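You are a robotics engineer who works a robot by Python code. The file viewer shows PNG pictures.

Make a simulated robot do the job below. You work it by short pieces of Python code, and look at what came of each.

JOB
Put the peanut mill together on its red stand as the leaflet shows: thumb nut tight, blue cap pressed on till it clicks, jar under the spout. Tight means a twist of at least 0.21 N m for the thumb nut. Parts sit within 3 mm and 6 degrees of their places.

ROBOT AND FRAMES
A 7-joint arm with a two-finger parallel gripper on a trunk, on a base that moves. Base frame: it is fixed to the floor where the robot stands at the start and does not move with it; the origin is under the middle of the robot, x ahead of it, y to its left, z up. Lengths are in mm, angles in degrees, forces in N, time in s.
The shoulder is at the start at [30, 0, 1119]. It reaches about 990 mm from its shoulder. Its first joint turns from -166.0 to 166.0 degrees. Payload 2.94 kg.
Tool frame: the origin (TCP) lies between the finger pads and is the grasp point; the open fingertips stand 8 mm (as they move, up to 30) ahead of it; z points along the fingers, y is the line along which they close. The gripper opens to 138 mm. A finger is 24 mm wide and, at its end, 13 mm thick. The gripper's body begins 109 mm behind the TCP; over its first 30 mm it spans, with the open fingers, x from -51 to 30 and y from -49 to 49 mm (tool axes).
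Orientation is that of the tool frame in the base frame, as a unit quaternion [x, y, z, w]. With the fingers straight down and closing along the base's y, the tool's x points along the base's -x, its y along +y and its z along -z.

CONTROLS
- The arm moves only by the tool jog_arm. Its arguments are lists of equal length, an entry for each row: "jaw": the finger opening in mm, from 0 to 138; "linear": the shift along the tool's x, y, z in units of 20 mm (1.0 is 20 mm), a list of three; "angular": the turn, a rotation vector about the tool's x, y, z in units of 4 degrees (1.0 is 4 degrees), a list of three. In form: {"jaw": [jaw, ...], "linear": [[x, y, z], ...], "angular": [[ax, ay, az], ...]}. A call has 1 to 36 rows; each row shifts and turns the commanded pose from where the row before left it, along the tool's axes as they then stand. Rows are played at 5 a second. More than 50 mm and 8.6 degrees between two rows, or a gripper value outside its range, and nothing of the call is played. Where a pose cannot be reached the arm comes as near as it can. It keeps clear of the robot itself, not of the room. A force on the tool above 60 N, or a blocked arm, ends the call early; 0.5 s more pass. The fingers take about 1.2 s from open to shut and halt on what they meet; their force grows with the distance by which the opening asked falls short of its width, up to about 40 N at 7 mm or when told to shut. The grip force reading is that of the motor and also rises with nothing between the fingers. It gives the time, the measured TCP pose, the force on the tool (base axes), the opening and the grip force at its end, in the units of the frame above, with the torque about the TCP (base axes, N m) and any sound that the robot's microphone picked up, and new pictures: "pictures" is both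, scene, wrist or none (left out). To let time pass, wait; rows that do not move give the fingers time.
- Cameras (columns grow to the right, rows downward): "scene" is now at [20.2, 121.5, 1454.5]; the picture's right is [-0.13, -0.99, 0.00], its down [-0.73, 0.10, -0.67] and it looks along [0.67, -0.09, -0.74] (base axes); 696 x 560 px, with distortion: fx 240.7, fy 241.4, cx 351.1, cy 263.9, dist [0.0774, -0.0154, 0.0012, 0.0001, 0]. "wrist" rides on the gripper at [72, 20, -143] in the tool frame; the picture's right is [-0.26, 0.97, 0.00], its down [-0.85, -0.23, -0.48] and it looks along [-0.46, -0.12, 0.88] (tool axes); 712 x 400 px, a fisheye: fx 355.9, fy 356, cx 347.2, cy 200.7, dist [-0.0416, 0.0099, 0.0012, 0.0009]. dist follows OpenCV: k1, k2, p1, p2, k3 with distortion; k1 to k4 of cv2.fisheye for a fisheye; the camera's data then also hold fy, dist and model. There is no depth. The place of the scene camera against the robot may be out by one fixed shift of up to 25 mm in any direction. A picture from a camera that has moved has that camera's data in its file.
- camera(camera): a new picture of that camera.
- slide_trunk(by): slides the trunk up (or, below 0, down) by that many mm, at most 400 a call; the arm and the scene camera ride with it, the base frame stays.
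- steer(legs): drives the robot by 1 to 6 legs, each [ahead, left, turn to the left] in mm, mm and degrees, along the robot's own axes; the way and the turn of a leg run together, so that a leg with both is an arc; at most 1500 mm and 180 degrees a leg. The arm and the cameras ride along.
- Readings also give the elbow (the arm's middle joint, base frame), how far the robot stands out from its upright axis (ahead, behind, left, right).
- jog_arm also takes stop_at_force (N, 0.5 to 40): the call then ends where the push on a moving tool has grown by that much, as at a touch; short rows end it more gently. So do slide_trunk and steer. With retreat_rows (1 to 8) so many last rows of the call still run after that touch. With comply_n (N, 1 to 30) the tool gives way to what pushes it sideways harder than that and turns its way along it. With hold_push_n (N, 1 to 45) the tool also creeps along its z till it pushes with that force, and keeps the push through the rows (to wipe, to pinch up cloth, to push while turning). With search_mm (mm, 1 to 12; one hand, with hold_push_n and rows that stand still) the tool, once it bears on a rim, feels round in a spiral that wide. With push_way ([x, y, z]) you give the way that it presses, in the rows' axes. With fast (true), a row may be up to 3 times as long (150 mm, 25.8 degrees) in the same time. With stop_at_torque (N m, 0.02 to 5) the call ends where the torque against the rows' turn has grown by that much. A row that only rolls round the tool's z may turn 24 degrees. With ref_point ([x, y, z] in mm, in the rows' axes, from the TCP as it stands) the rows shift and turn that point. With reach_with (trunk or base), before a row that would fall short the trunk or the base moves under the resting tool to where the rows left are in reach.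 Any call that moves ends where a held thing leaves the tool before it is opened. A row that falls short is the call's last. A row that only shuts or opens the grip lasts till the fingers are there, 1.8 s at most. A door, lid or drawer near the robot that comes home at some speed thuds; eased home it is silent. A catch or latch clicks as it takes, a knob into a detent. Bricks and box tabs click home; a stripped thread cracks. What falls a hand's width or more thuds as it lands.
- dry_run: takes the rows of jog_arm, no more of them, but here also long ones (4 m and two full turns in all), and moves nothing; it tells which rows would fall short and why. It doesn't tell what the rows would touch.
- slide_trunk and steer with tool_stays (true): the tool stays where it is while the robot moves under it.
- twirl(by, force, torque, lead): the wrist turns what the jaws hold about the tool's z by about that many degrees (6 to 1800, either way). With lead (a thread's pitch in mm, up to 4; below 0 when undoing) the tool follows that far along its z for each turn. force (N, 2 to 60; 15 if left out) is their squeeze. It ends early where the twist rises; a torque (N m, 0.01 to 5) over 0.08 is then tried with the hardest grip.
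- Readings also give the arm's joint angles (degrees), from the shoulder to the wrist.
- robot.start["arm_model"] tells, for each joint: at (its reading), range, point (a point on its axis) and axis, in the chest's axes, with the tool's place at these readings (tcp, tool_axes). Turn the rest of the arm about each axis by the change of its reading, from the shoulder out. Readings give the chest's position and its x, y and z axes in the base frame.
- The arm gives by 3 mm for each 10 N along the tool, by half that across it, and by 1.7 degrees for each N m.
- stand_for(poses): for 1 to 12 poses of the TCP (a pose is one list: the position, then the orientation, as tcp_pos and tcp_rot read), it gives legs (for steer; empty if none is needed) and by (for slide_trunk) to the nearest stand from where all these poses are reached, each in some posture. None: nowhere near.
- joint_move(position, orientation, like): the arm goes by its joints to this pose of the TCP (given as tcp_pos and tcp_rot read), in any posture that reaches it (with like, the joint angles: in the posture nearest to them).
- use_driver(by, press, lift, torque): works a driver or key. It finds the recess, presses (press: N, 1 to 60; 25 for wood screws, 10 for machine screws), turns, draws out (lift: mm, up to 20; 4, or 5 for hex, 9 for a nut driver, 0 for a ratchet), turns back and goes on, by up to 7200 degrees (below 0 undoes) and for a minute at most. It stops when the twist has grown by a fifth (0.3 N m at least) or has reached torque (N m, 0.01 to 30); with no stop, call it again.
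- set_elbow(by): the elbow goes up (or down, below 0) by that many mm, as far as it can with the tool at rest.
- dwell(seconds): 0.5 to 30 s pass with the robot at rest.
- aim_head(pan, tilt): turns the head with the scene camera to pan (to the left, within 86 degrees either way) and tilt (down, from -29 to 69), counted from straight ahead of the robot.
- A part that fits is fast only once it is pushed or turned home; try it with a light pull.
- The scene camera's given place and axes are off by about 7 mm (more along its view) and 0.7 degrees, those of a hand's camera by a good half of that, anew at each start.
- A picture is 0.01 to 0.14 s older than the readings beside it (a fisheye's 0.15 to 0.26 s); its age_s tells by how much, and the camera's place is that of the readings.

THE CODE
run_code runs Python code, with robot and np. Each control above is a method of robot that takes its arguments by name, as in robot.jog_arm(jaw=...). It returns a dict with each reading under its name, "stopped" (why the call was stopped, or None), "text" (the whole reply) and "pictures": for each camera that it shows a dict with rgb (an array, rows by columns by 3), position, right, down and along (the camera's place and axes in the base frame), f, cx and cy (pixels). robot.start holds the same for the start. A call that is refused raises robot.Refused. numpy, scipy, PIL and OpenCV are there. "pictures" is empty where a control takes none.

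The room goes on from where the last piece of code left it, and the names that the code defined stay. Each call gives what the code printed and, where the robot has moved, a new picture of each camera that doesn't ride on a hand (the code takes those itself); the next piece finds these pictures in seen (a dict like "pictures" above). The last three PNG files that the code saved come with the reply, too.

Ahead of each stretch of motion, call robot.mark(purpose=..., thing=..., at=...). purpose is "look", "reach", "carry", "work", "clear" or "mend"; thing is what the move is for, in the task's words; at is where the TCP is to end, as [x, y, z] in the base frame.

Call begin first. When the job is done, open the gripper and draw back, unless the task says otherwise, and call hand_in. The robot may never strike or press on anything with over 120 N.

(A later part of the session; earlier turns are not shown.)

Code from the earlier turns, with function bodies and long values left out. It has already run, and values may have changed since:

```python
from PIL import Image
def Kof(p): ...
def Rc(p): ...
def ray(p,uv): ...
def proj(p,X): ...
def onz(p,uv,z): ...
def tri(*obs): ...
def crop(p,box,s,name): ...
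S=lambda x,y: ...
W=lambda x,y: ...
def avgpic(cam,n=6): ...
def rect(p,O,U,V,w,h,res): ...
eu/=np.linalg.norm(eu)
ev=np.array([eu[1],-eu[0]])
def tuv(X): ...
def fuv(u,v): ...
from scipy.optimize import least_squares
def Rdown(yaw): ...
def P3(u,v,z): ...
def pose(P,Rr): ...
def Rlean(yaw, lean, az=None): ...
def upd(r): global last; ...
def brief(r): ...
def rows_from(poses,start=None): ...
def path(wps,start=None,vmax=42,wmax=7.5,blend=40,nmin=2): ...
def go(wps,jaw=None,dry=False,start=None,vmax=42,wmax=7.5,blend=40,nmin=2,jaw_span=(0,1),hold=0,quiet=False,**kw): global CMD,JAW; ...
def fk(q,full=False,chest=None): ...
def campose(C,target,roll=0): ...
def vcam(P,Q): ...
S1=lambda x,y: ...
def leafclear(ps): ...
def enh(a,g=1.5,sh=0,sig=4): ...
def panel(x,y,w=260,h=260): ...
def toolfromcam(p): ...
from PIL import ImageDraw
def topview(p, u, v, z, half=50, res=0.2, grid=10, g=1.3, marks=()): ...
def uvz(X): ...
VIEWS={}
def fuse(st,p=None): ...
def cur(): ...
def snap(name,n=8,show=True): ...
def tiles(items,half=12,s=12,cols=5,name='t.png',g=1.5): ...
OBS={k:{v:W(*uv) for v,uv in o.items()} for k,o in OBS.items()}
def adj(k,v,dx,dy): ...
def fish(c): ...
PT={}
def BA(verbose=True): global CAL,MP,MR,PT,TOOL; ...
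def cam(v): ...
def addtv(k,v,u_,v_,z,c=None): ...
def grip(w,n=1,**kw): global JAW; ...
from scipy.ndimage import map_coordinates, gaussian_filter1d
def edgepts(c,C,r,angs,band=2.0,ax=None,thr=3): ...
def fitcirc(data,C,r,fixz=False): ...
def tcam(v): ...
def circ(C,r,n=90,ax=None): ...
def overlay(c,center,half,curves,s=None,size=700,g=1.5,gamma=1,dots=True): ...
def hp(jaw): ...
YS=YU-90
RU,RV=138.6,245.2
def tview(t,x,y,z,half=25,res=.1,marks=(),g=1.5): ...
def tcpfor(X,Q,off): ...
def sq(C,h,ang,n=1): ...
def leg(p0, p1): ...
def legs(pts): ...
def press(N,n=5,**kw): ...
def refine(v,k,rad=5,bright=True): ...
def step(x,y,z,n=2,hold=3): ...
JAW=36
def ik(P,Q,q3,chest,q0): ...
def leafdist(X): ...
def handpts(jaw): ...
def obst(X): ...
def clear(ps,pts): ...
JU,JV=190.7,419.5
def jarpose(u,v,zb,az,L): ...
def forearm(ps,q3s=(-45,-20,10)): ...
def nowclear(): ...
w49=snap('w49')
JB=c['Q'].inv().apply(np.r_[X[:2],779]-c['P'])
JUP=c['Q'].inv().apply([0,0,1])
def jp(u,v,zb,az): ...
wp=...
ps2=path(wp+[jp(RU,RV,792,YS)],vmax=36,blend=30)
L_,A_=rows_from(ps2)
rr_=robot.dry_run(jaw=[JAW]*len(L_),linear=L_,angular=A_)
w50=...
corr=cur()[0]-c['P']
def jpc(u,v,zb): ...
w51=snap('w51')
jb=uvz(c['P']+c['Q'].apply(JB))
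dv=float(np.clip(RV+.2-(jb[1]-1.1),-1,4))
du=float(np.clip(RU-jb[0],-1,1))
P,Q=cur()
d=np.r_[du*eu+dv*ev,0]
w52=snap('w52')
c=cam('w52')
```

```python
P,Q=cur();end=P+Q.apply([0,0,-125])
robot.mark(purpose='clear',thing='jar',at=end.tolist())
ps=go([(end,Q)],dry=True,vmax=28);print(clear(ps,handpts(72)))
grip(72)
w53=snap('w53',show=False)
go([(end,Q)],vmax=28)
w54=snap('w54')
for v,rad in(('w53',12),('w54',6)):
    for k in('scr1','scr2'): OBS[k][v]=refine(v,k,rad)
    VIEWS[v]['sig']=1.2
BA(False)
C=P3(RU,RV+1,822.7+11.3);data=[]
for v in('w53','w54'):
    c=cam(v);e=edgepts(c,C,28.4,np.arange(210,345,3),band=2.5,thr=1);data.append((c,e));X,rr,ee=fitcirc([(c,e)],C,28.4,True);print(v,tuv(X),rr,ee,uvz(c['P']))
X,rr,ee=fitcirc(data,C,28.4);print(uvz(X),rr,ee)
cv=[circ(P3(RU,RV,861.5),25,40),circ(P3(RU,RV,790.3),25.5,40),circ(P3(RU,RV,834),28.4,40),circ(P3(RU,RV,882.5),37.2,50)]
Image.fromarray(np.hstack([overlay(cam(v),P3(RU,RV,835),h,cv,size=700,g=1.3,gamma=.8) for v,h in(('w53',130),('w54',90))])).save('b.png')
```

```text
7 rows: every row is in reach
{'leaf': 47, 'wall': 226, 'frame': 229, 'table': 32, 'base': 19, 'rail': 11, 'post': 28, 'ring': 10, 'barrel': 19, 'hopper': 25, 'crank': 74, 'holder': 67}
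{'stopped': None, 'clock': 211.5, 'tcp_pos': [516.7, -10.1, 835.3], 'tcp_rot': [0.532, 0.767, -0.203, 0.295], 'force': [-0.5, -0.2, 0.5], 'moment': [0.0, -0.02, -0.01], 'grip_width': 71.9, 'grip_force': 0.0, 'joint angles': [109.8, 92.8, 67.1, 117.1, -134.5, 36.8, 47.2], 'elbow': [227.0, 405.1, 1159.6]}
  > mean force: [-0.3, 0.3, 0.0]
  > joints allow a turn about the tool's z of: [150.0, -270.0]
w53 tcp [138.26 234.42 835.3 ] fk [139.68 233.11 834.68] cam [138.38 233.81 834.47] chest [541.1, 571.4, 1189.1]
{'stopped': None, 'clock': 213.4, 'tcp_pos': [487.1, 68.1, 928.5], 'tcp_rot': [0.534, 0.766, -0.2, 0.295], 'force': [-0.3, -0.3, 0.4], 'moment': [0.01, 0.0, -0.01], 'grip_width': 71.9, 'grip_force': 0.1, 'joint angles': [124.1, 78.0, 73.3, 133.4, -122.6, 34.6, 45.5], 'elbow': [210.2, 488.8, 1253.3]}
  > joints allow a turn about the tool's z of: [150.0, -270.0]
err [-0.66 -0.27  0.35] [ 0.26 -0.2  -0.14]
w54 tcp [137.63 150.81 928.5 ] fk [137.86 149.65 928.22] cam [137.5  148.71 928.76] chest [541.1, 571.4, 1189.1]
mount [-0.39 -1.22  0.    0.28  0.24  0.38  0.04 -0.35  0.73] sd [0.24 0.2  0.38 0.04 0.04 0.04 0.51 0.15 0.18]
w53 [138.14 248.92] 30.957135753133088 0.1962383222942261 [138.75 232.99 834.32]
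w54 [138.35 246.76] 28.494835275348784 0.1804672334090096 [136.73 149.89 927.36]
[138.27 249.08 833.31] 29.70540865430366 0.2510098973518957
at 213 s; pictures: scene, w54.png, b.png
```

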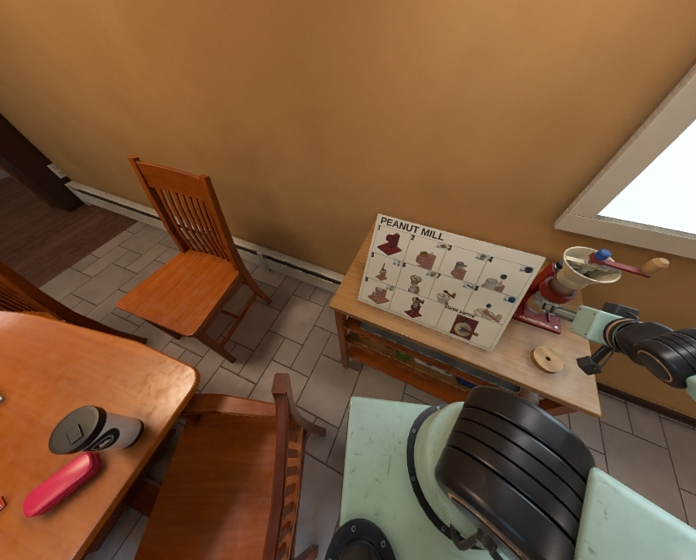

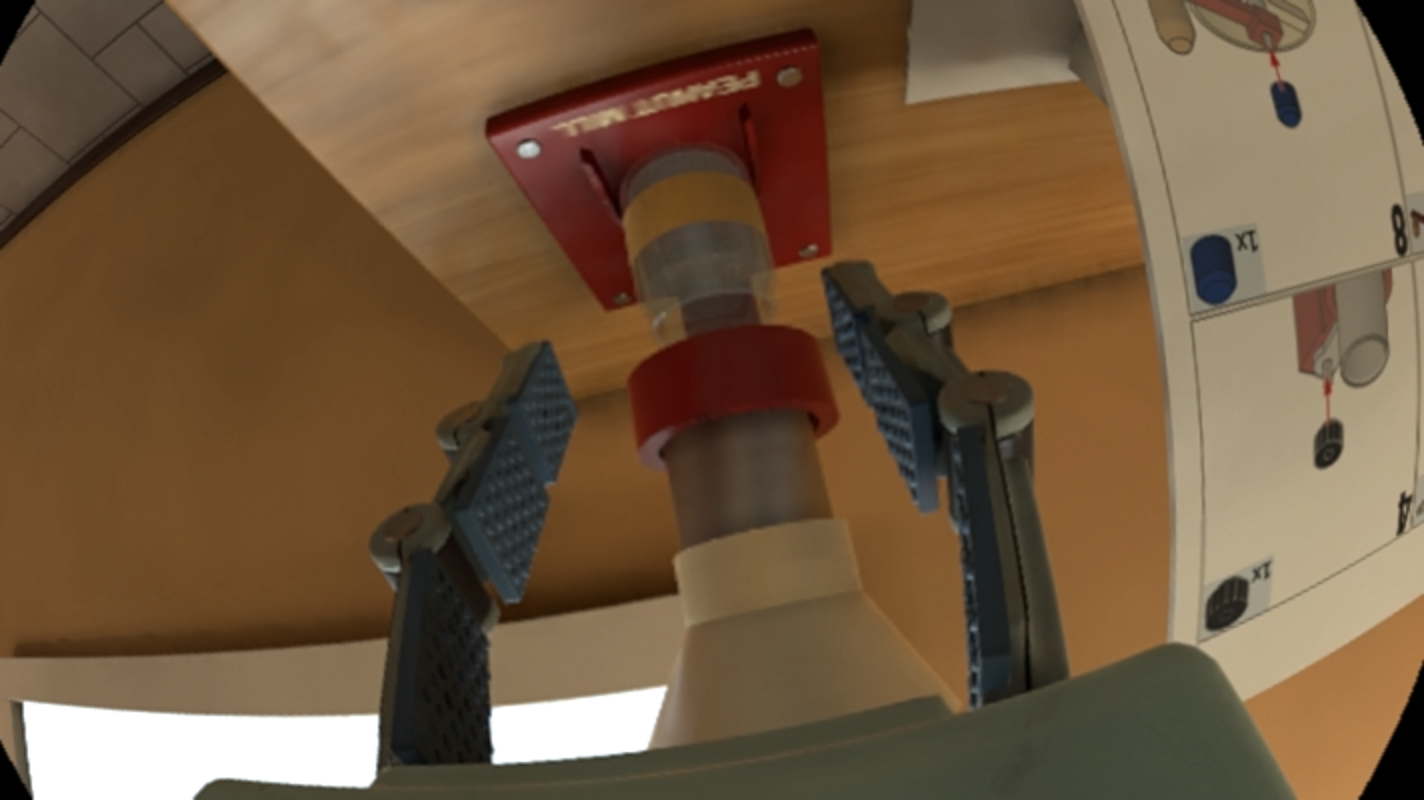

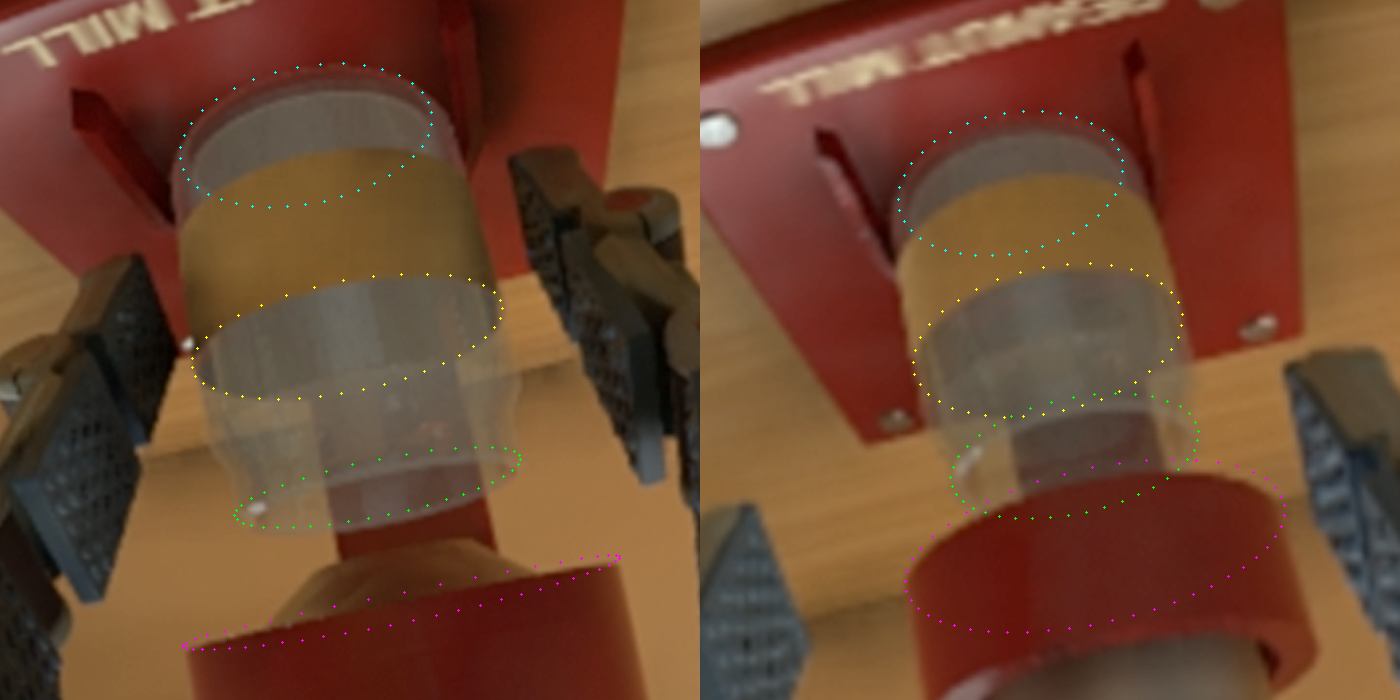

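```python
for k,uv in dict(scr3=(622,299),scr4=(809,251),leafplate=(906,105)).items(): OBS[k]['w54']=W(*uv)
OBS['leafplate']['w53']=W(1026,140)
BA(False)
def fit_r(data,C,r):
    def res(x): return np.concatenate([np.min(np.linalg.norm(proj(c,circ(x,r,1500))[None]-uv[:,None],axis=2),axis=1) for c,uv in data])
    s=least_squares(res,C,loss='soft_l1',f_scale=.4,diff_step=1e-4);return uvz(s.x),np.median(s.fun)
for nm,z,r_ in(('label top',834,28.3),('label bottom',805,28.3),('ring bottom',883.5,37.1),('ring top',909,37.1)):
    C=P3(RU,RV+.5,z);data=[]
    for v in(('w53','w54') if 'label' in nm else('w53','w54','w50')):
        c=cam(v);pts=[]
        for a_ in np.radians(np.arange(215,340,3)):
            zs=np.arange(-4,4.01,.1);X=C+r_*np.r_[np.cos(a_)*eu+np.sin(a_)*ev,0]+zs[:,None]*[0,0,1];uv=proj(c,X)
            if uv[:,1].max()>345: continue
            val=np.array([map_coordinates(c['rgb'][...,k].astype(float),[uv[:,1],uv[:,0]],order=1) for k in range(3)]);g=np.linalg.norm(gaussian_filter1d(val,4,axis=1,order=1,mode='nearest'),axis=0);pts.append(uv[np.argmax(g)])
        if len(pts)>5: data.append((c,np.array(pts)))
    print(nm,len(data),fit_r(data,C,r_))
s=avgpic('scene');crop(s,(470,220,696,400),5,'s.png')
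print(clear([cur()],handpts(72)))
```

```text
mount [-0.36 -1.19  0.02  0.27  0.23  0.36  0.05 -0.34  0.73] sd [0.24 0.2  0.38 0.04 0.04 0.04 0.51 0.15 0.18]
label top 2 (array([138.29, 247.52, 833.32]), np.float64(0.1563824518107418))
label bottom 2 (array([138.51, 250.91, 803.64]), np.float64(1.7147031003719913))
ring bottom 3 (array([137.83, 247.57, 883.26]), np.float64(0.24049473208487512))
ring top 2 (array([137.41, 244.34, 911.6 ]), np.float64(0.38496416352325696))
{'leaf': 49, 'wall': 304, 'frame': 279, 'table': 120, 'base': 109, 'rail': 109, 'post': 102, 'ring': 38, 'barrel': 43, 'hopper': 67, 'crank': 111, 'holder': 110}
at 213 s; pictures: s.png
```

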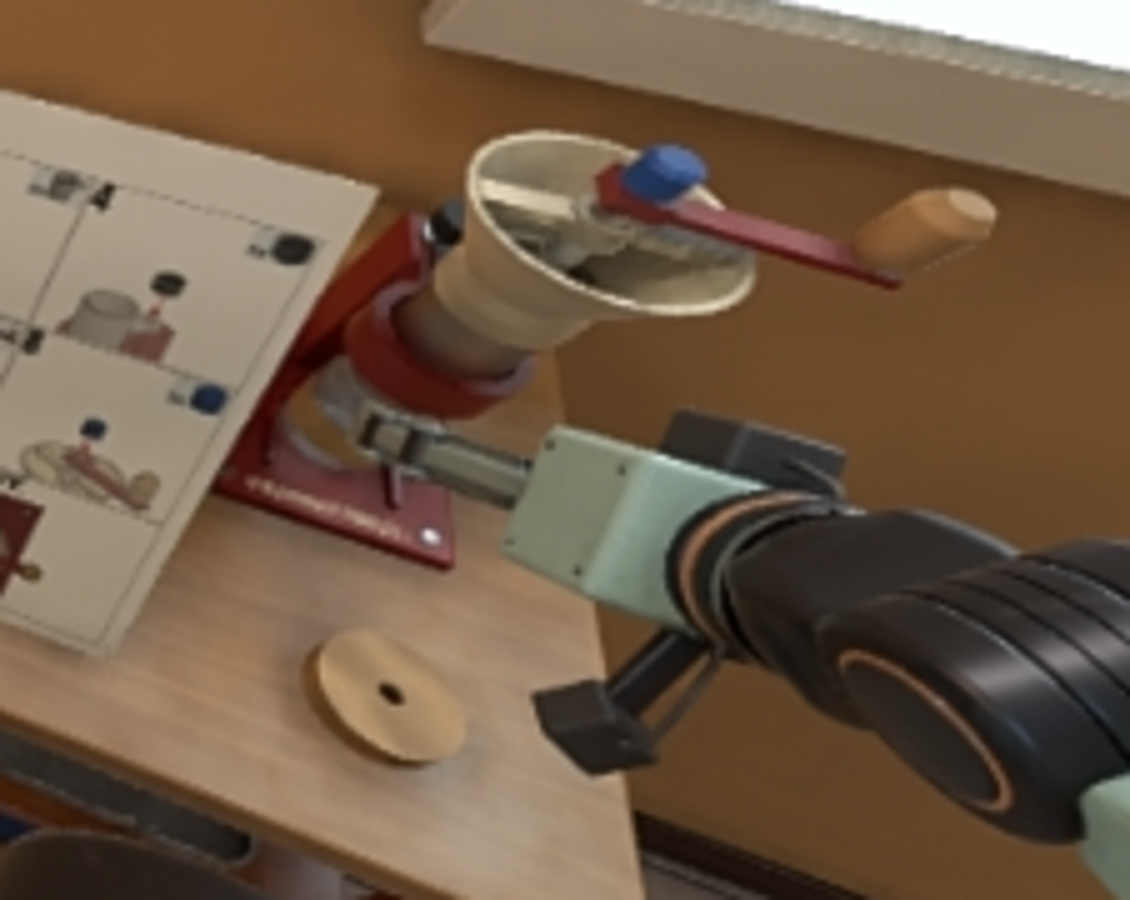

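```python
Image.fromarray(np.vstack([np.hstack([topview(cam(v),RU,262,z,25,.1,5,g=1.6,marks=[(RU,245.3,28),(RU,245.3,31)]) for v in('w48','w49','w15')]) for z in(798.5,790.3)])).save('a.png')
# jar size and place in the gripper from the best near views
C=P3(JU,JV,822.7);data=[]
for v in('w4','w5','w6','w21','w48','w30','w31'):
    c=cam(v);dd=tuv(c['position'])-[JU,JV];a0=np.degrees(np.arctan2(dd[1],dd[0]));pts=[]
    for a_ in np.radians(a0+np.arange(-65,66,4)):
        zs=np.arange(-4,4.01,.1);X=C+28.3*np.r_[np.cos(a_)*eu+np.sin(a_)*ev,0]+zs[:,None]*[0,0,1];uv=proj(c,X)
        if uv.min()<1: continue
        val=np.array([map_coordinates(c['rgb'][...,k].astype(float),[uv[:,1],uv[:,0]],order=1) for k in range(3)]);g=np.linalg.norm(gaussian_filter1d(val,4,axis=1,order=1,mode='nearest'),axis=0);pts.append(uv[np.argmax(g)])
    data.append((c,np.array(pts)))
j0,e=fit_r(data,C,28.3);print('jar on table',j0,e)
c9=cam('w49');off=c9['Q'].inv().apply(P3(*j0)-c9['P']);off[1]=0;c3=cam('w52');print('by hand poses (BA)',uvz(c3['P']+c3['Q'].apply(off)))
a,b=fuse(w49['st'],w49);off=b.inv().apply(P3(*j0)-a);off[1]=0;a,b=fuse(w52['st'],w52);print('by readings',uvz(a+b.apply(off)))
print({k:uvz(PT[k]) for k in('scr1','scr2','scr3','scr4','stud')})
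```

```text
jar on table [190.81 418.7  823.18] 0.48091701785854396
by hand poses (BA) [138.53 244.95 834.65]
by readings [139.06 245.12 835.12]
{'scr1': array([ 86.42, 197.44, 791.84]), 'scr2': array([190.52, 197.33, 791.85]), 'scr3': array([ 85.79, 331.39, 791.8 ]), 'scr4': array([190.11, 331.38, 791.7 ]), 'stud': array([138.35, 315.36, 933.  ])}
at 213 s; pictures: a.png
```

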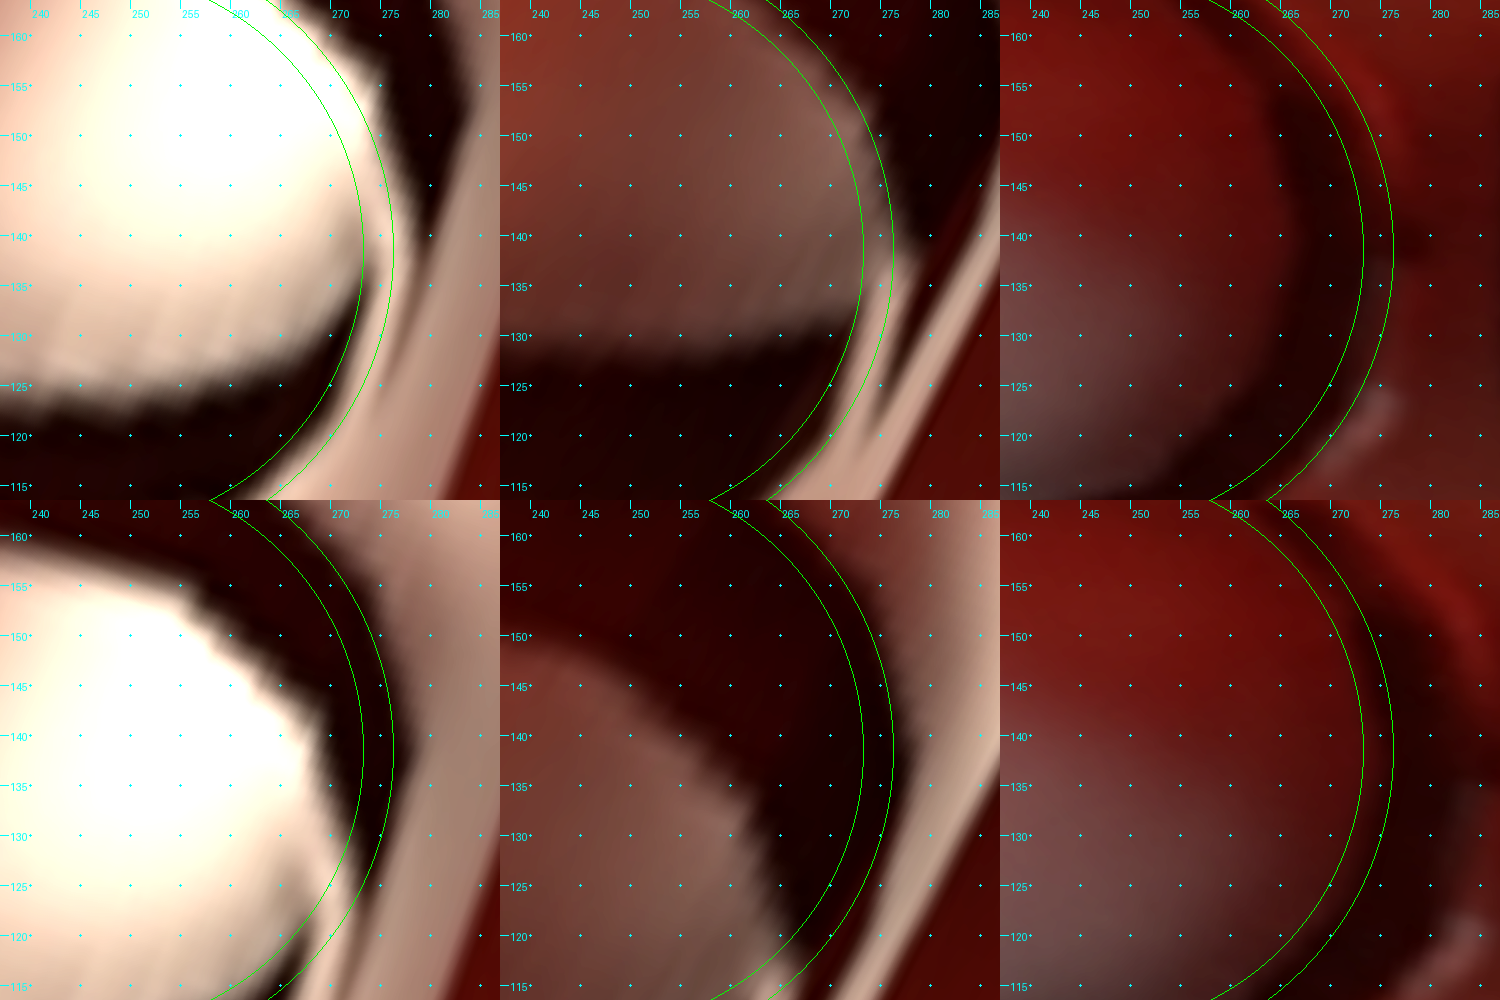

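```python
P,Q=cur();end=P3(75,75,985)
ps=go([(end,Q)],dry=True,vmax=30);print(clear(ps,handpts(72)),clear(ps[-1:],handpts(110)))
robot.mark(purpose='clear',thing='peanut mill',at=end.tolist())
go([(end,Q)],jaw=110,jaw_span=(.3,1),vmax=30)
w55=snap('w55');s=avgpic('scene');crop(s,(470,220,696,400),5,'s.png')
```

```text
6 rows: every row is in reach
{'leaf': 54, 'wall': 310, 'frame': 284, 'table': 124, 'base': 115, 'rail': 115, 'post': 107, 'ring': 41, 'barrel': 46, 'hopper': 68, 'crank': 112, 'holder': 112} {'leaf': 111, 'wall': 379, 'frame': 352, 'table': 177, 'base': 192, 'rail': 197, 'post': 179, 'ring': 121, 'barrel': 109, 'hopper': 97, 'crank': 139, 'holder': 160}
{'stopped': None, 'clock': 215.0, 'tcp_pos': [403.0, 117.4, 984.9], 'tcp_rot': [0.534, 0.766, -0.2, 0.295], 'force': [-1.0, 0.5, 0.3], 'moment': [0.03, -0.01, -0.05], 'grip_width': 110.2, 'grip_force': 0.0, 'joint angles': [140.2, 62.1, 75.6, 133.6, -85.6, 19.6, 11.0], 'elbow': [234.5, 581.3, 1351.3]}
  > joints allow a turn about the tool's z of: [310.0, -180.0]
err [ 0.85 -0.93  0.35] [-0.1  -0.01 -0.  ]
w55 tcp [ 75.85  75.4  984.9 ] fk [ 75.29  76.56 985.57] cam [ 74.13  75.2  984.56] chest [541.1, 570.4, 1189.7]
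at 215 s; pictures: scene, w55.png, s.png
```

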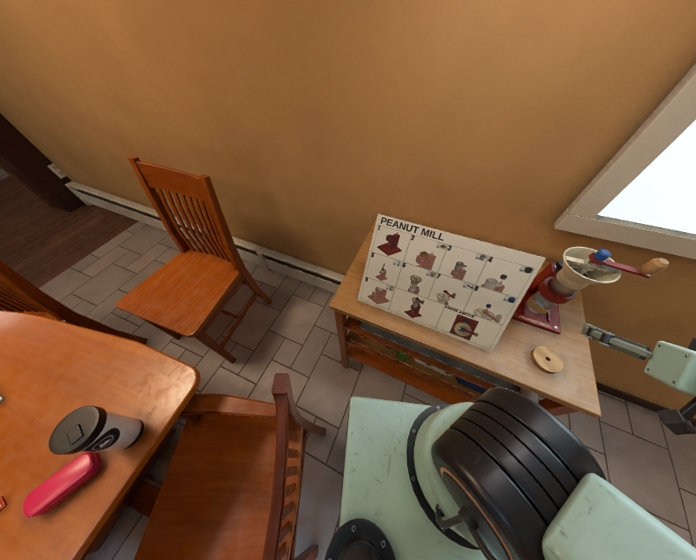

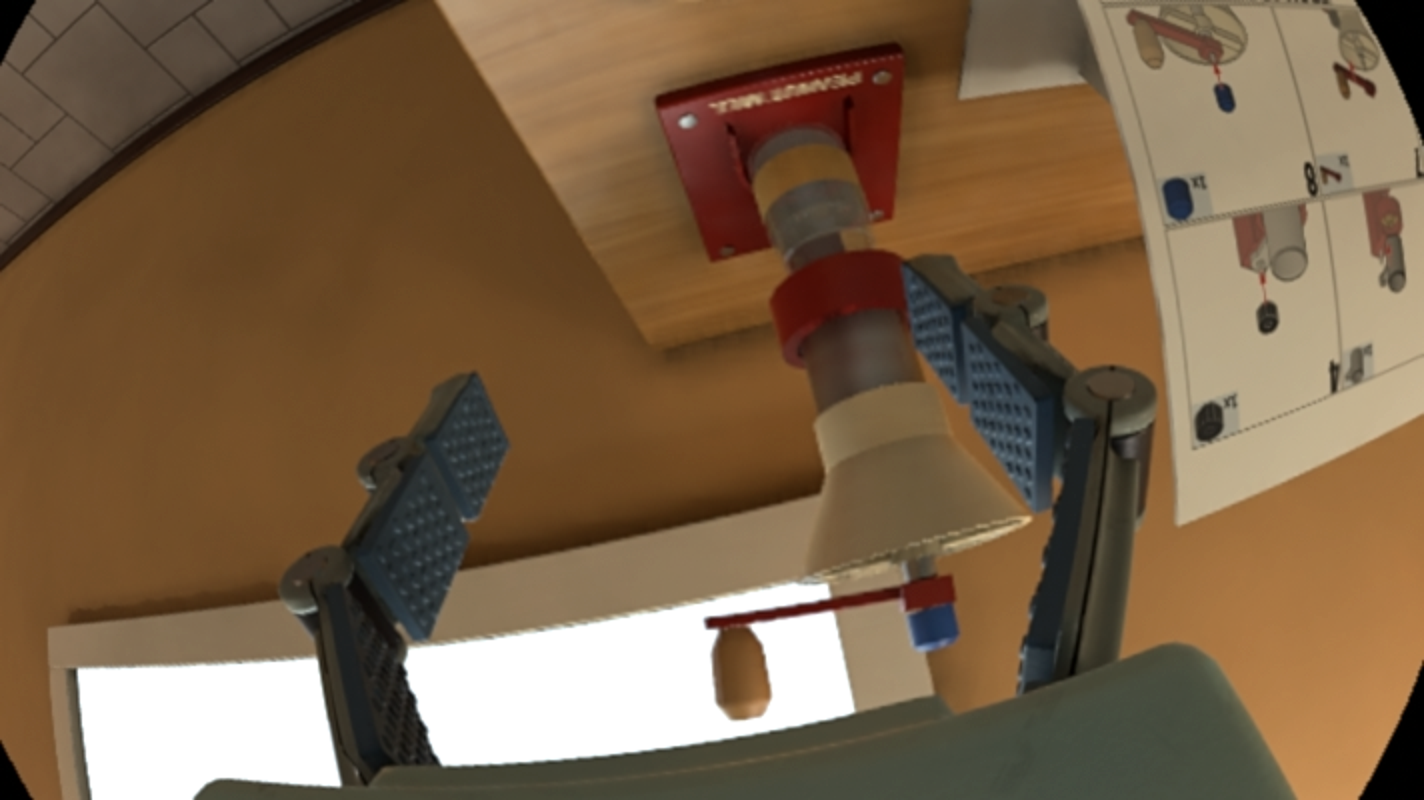

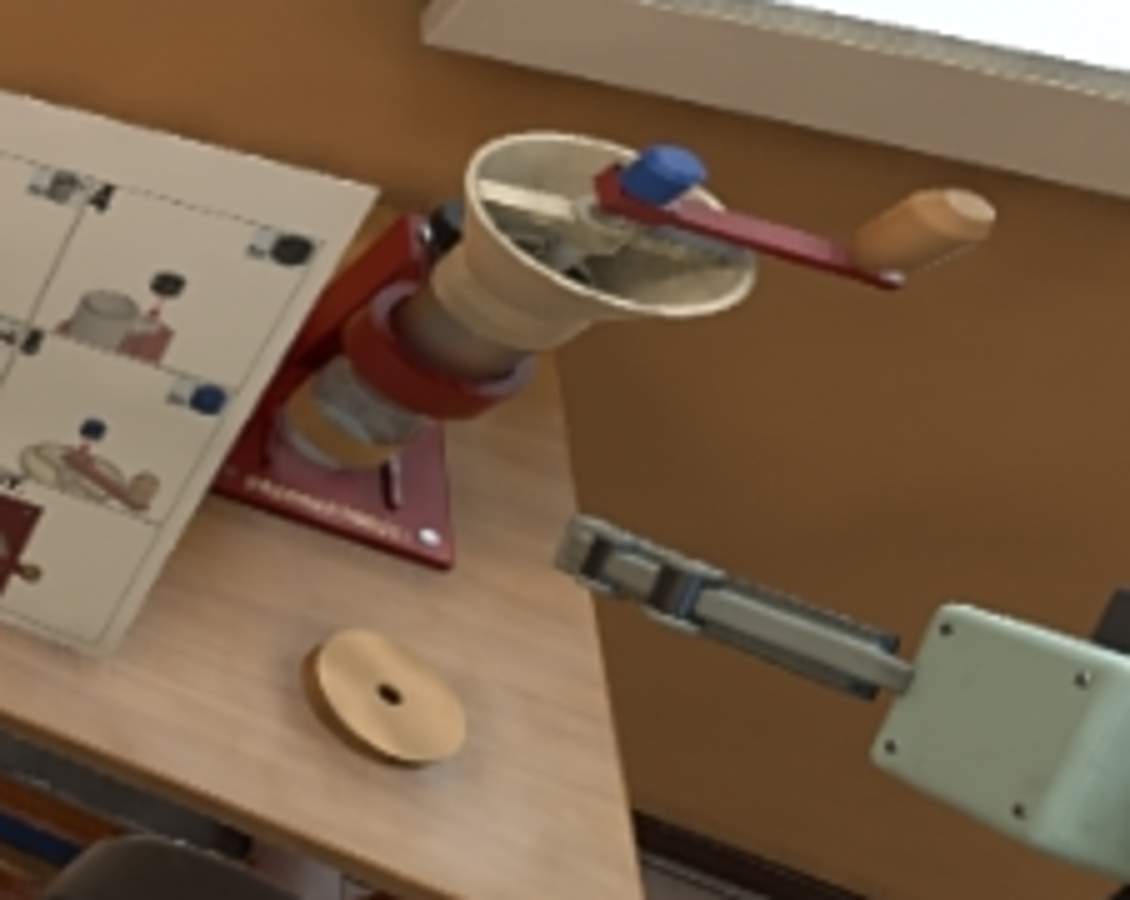

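```python
c=cam('w55')
a=rect(c,P3(220,245.3,1100),np.r_[-eu,0],[0,0,-1],200,330,.3);im=Image.fromarray(enh(a,1.2));d=ImageDraw.Draw(im)
d.line([(220-RU)/.3,0,(220-RU)/.3,1100],fill='lime')
for z in(1030,1042,790): d.line([0,(1100-z)/.3,666,(1100-z)/.3],fill='cyan')
im.save('a.png')
```

```text
at 215 s; pictures: a.png
```

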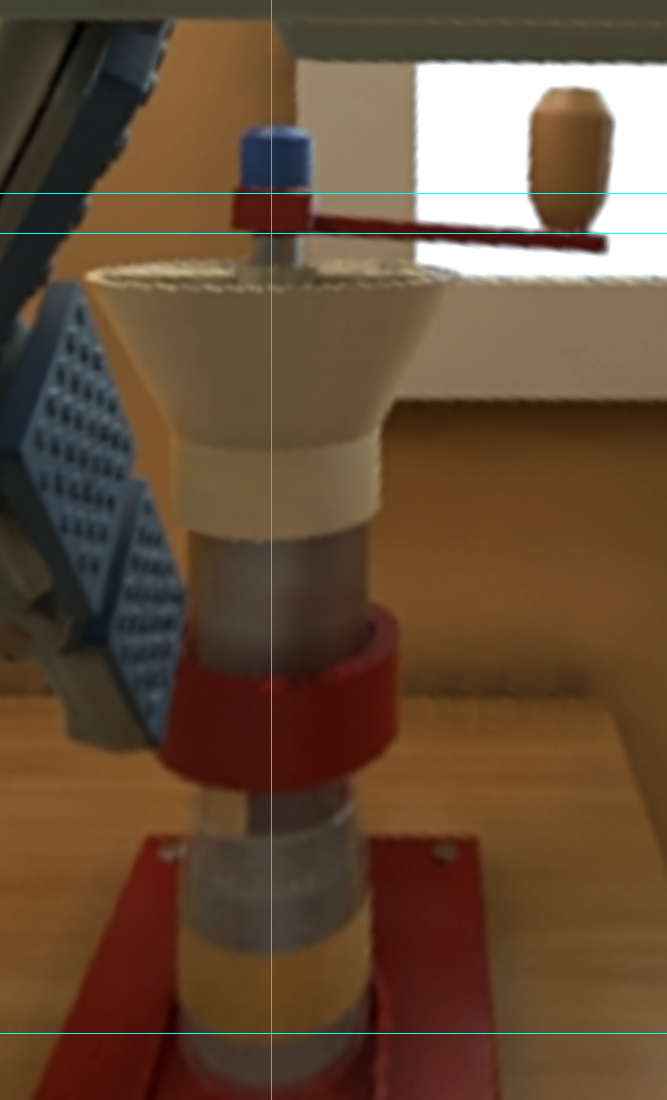

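```python
for k,uv in dict(scr1=(687,121),scr2=(882,78),scr3=(727,251),leafplate=(959,100)).items(): OBS[k]['w55']=W(*uv)
w55['sig']=1.2
for v in('w44','w45','w46'):
    for k in('scr1','scr2'): OBS[k][v]=refine(v,k)
    VIEWS[v]['sig']=.8
OBS['knob']['w37']=W(777,687);OBS['crankhole']['w37']=W(695,360)
BA(False);c=cam('w55')
d=PT['knob']-PT['crankhole'];print('on table: radius',np.linalg.norm(d[:2]),'height',d[2],uvz(PT['crankhole']))
print('in hand, level',[onz(tcam('w39'),W(777,687),z) for z in(-10,-12,-14,-16)])
for v,uv in dict(w43=(433,369),w44=(375,456),w45=(374,471),w46=(373,469),w47=(440,387)).items():
    print(v,[uvz(onz(cam(v),W(*uv),z)) for z in(1068,1072,1076)])
ims=[enh(rect(c,P3(170,vv,1085),np.r_[-eu,0],[0,0,-1],145,70,.1),1.4) for vv in(234,238.3)]
im=Image.fromarray(np.vstack(ims));dr=ImageDraw.Draw(im)
for o in(0,700):
    for z in range(1020,1085,10): dr.line([0,o+(1085-z)/.1,1450,o+(1085-z)/.1],fill='cyan');dr.text((2,o+(1085-z)/.1),str(z),fill='cyan')
im.save('a.png')
c=cam('w31');ax=np.r_[d[:2]/np.linalg.norm(d[:2]),0];n_=np.array([-ax[1],ax[0],0])
Image.fromarray(np.vstack([enh(rect(cam(v),PT['crankhole']-25*ax+s*7*n_+[0,0,45],ax,[0,0,-1],145,70,.12),1.4) for v,s in(('w31',1),('w14',-1))])).save('b.png')
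```

```text
mount [-0.29 -1.23 -0.01  0.26  0.25  0.35  0.07 -0.33  0.75] sd [0.23 0.19 0.38 0.04 0.04 0.04 0.51 0.15 0.18]
on table: radius 86.32013538008337 height 33.473706661510164 [482.69 351.36 791.03]
in hand, level [array([-95.21,  -1.05, -10.  ]), array([-92.7 ,  -0.76, -12.  ]), array([-90.19,  -0.46, -14.  ]), array([-87.68,  -0.16, -16.  ])]
w43 [array([  46.05,  242.42, 1068.  ]), array([  48.18,  241.06, 1072.  ]), array([  50.31,  239.7 , 1076.  ])]
w44 [array([  44.41,  243.36, 1068.  ]), array([  47.3 ,  241.49, 1072.  ]), array([  50.19,  239.63, 1076.  ])]
w45 [array([  44.96,  246.89, 1068.  ]), array([  47.98,  244.83, 1072.  ]), array([  51.  ,  242.77, 1076.  ])]
w46 [array([  46.1 ,  246.41, 1068.  ]), array([  49.09,  244.43, 1072.  ]), array([  52.08,  242.44, 1076.  ])]
w47 [array([  46.72,  246.18, 1068.  ]), array([  48.83,  244.65, 1072.  ]), array([  50.94,  243.12, 1076.  ])]
at 215 s; pictures: a.png, b.png
```

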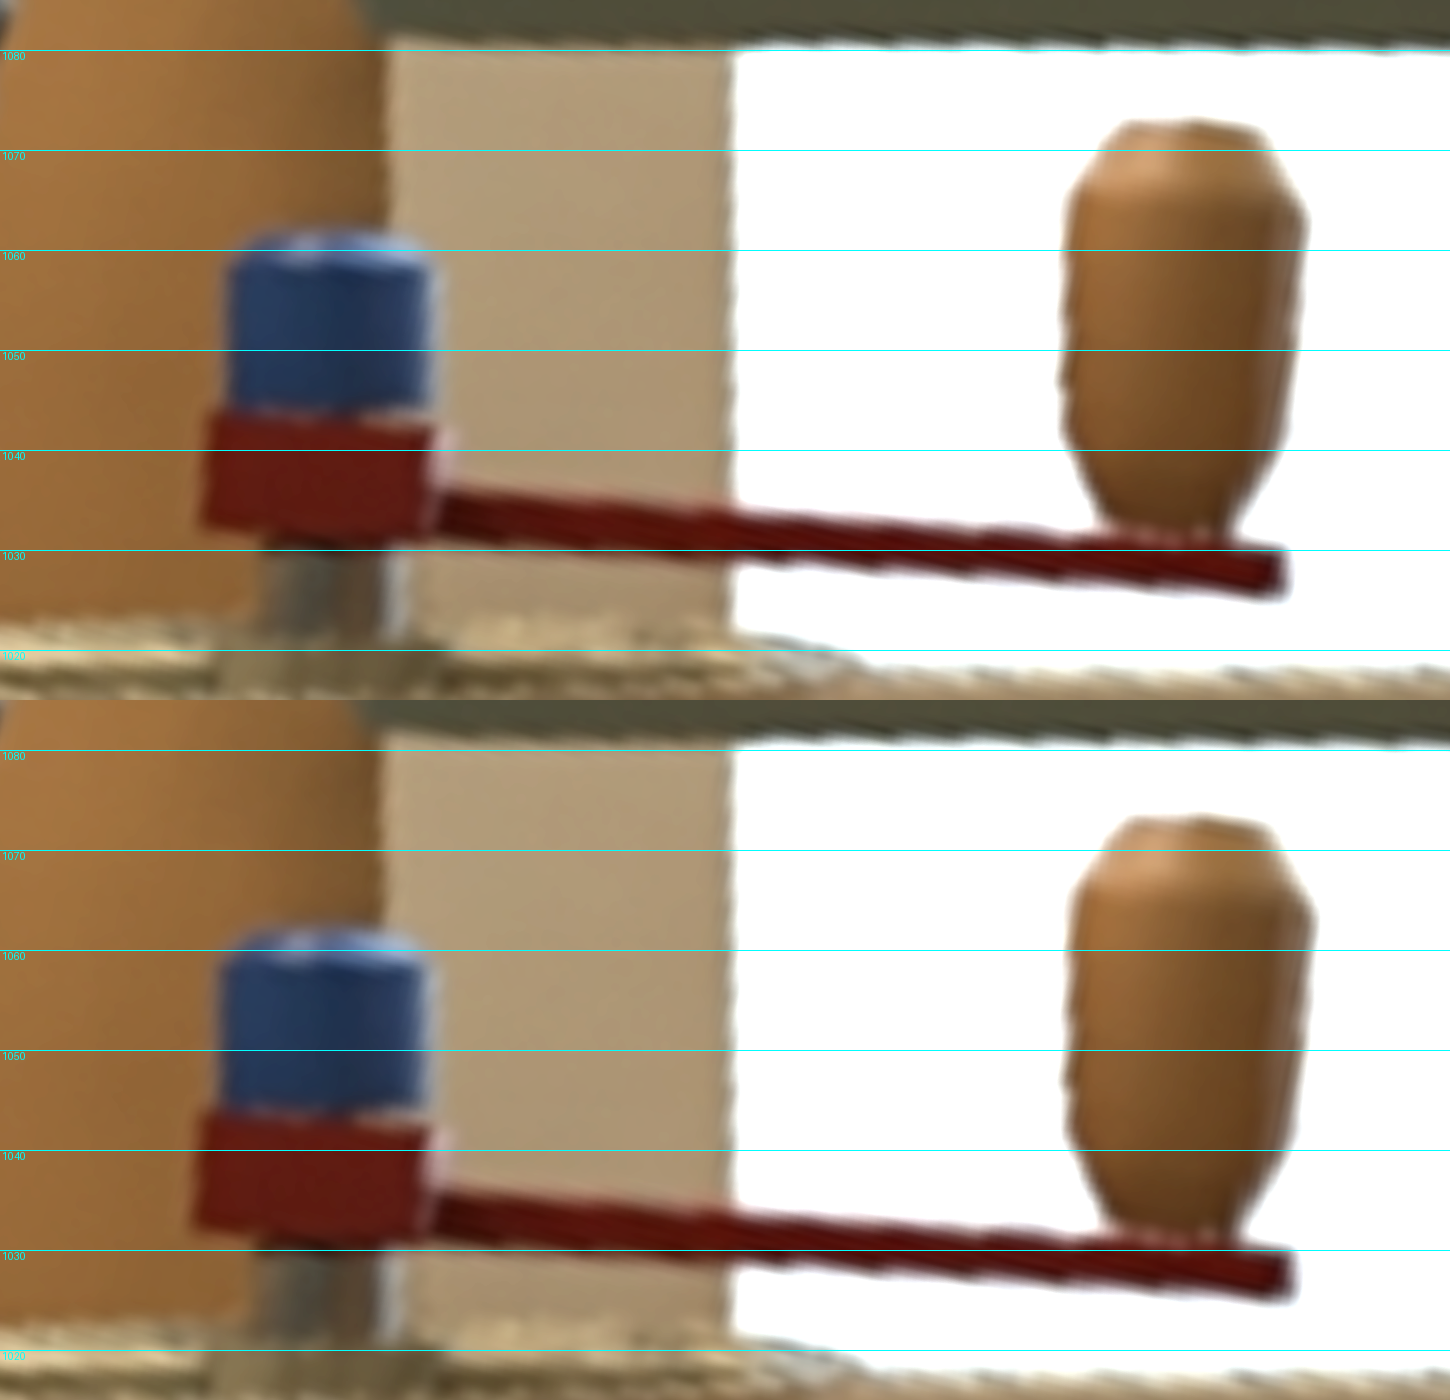

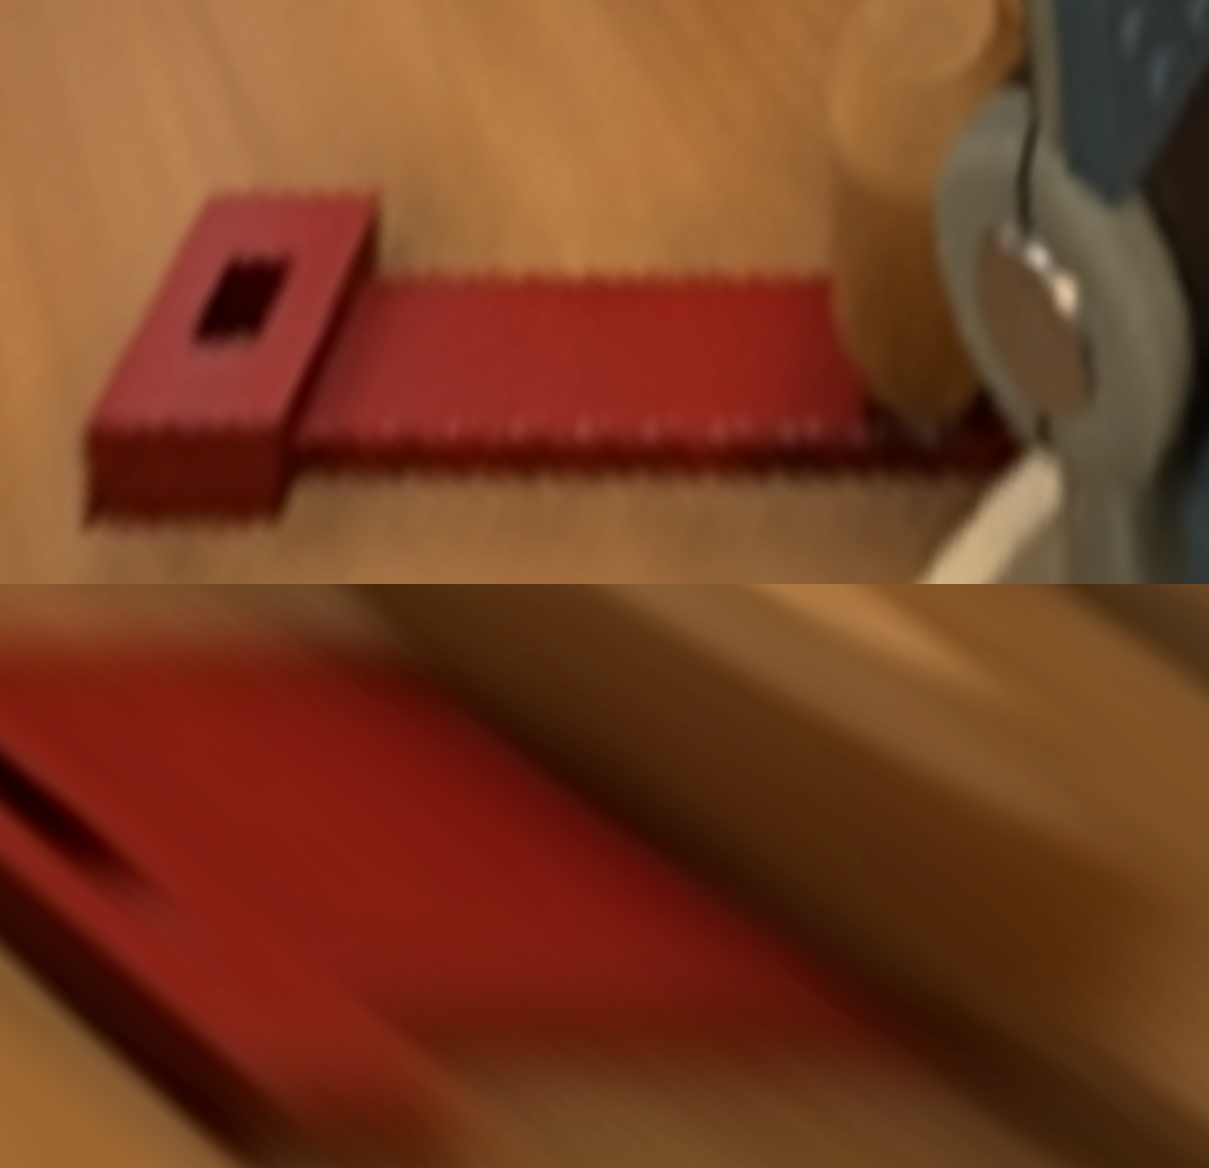

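Request:
hand_in()

```text
Handed in.
```

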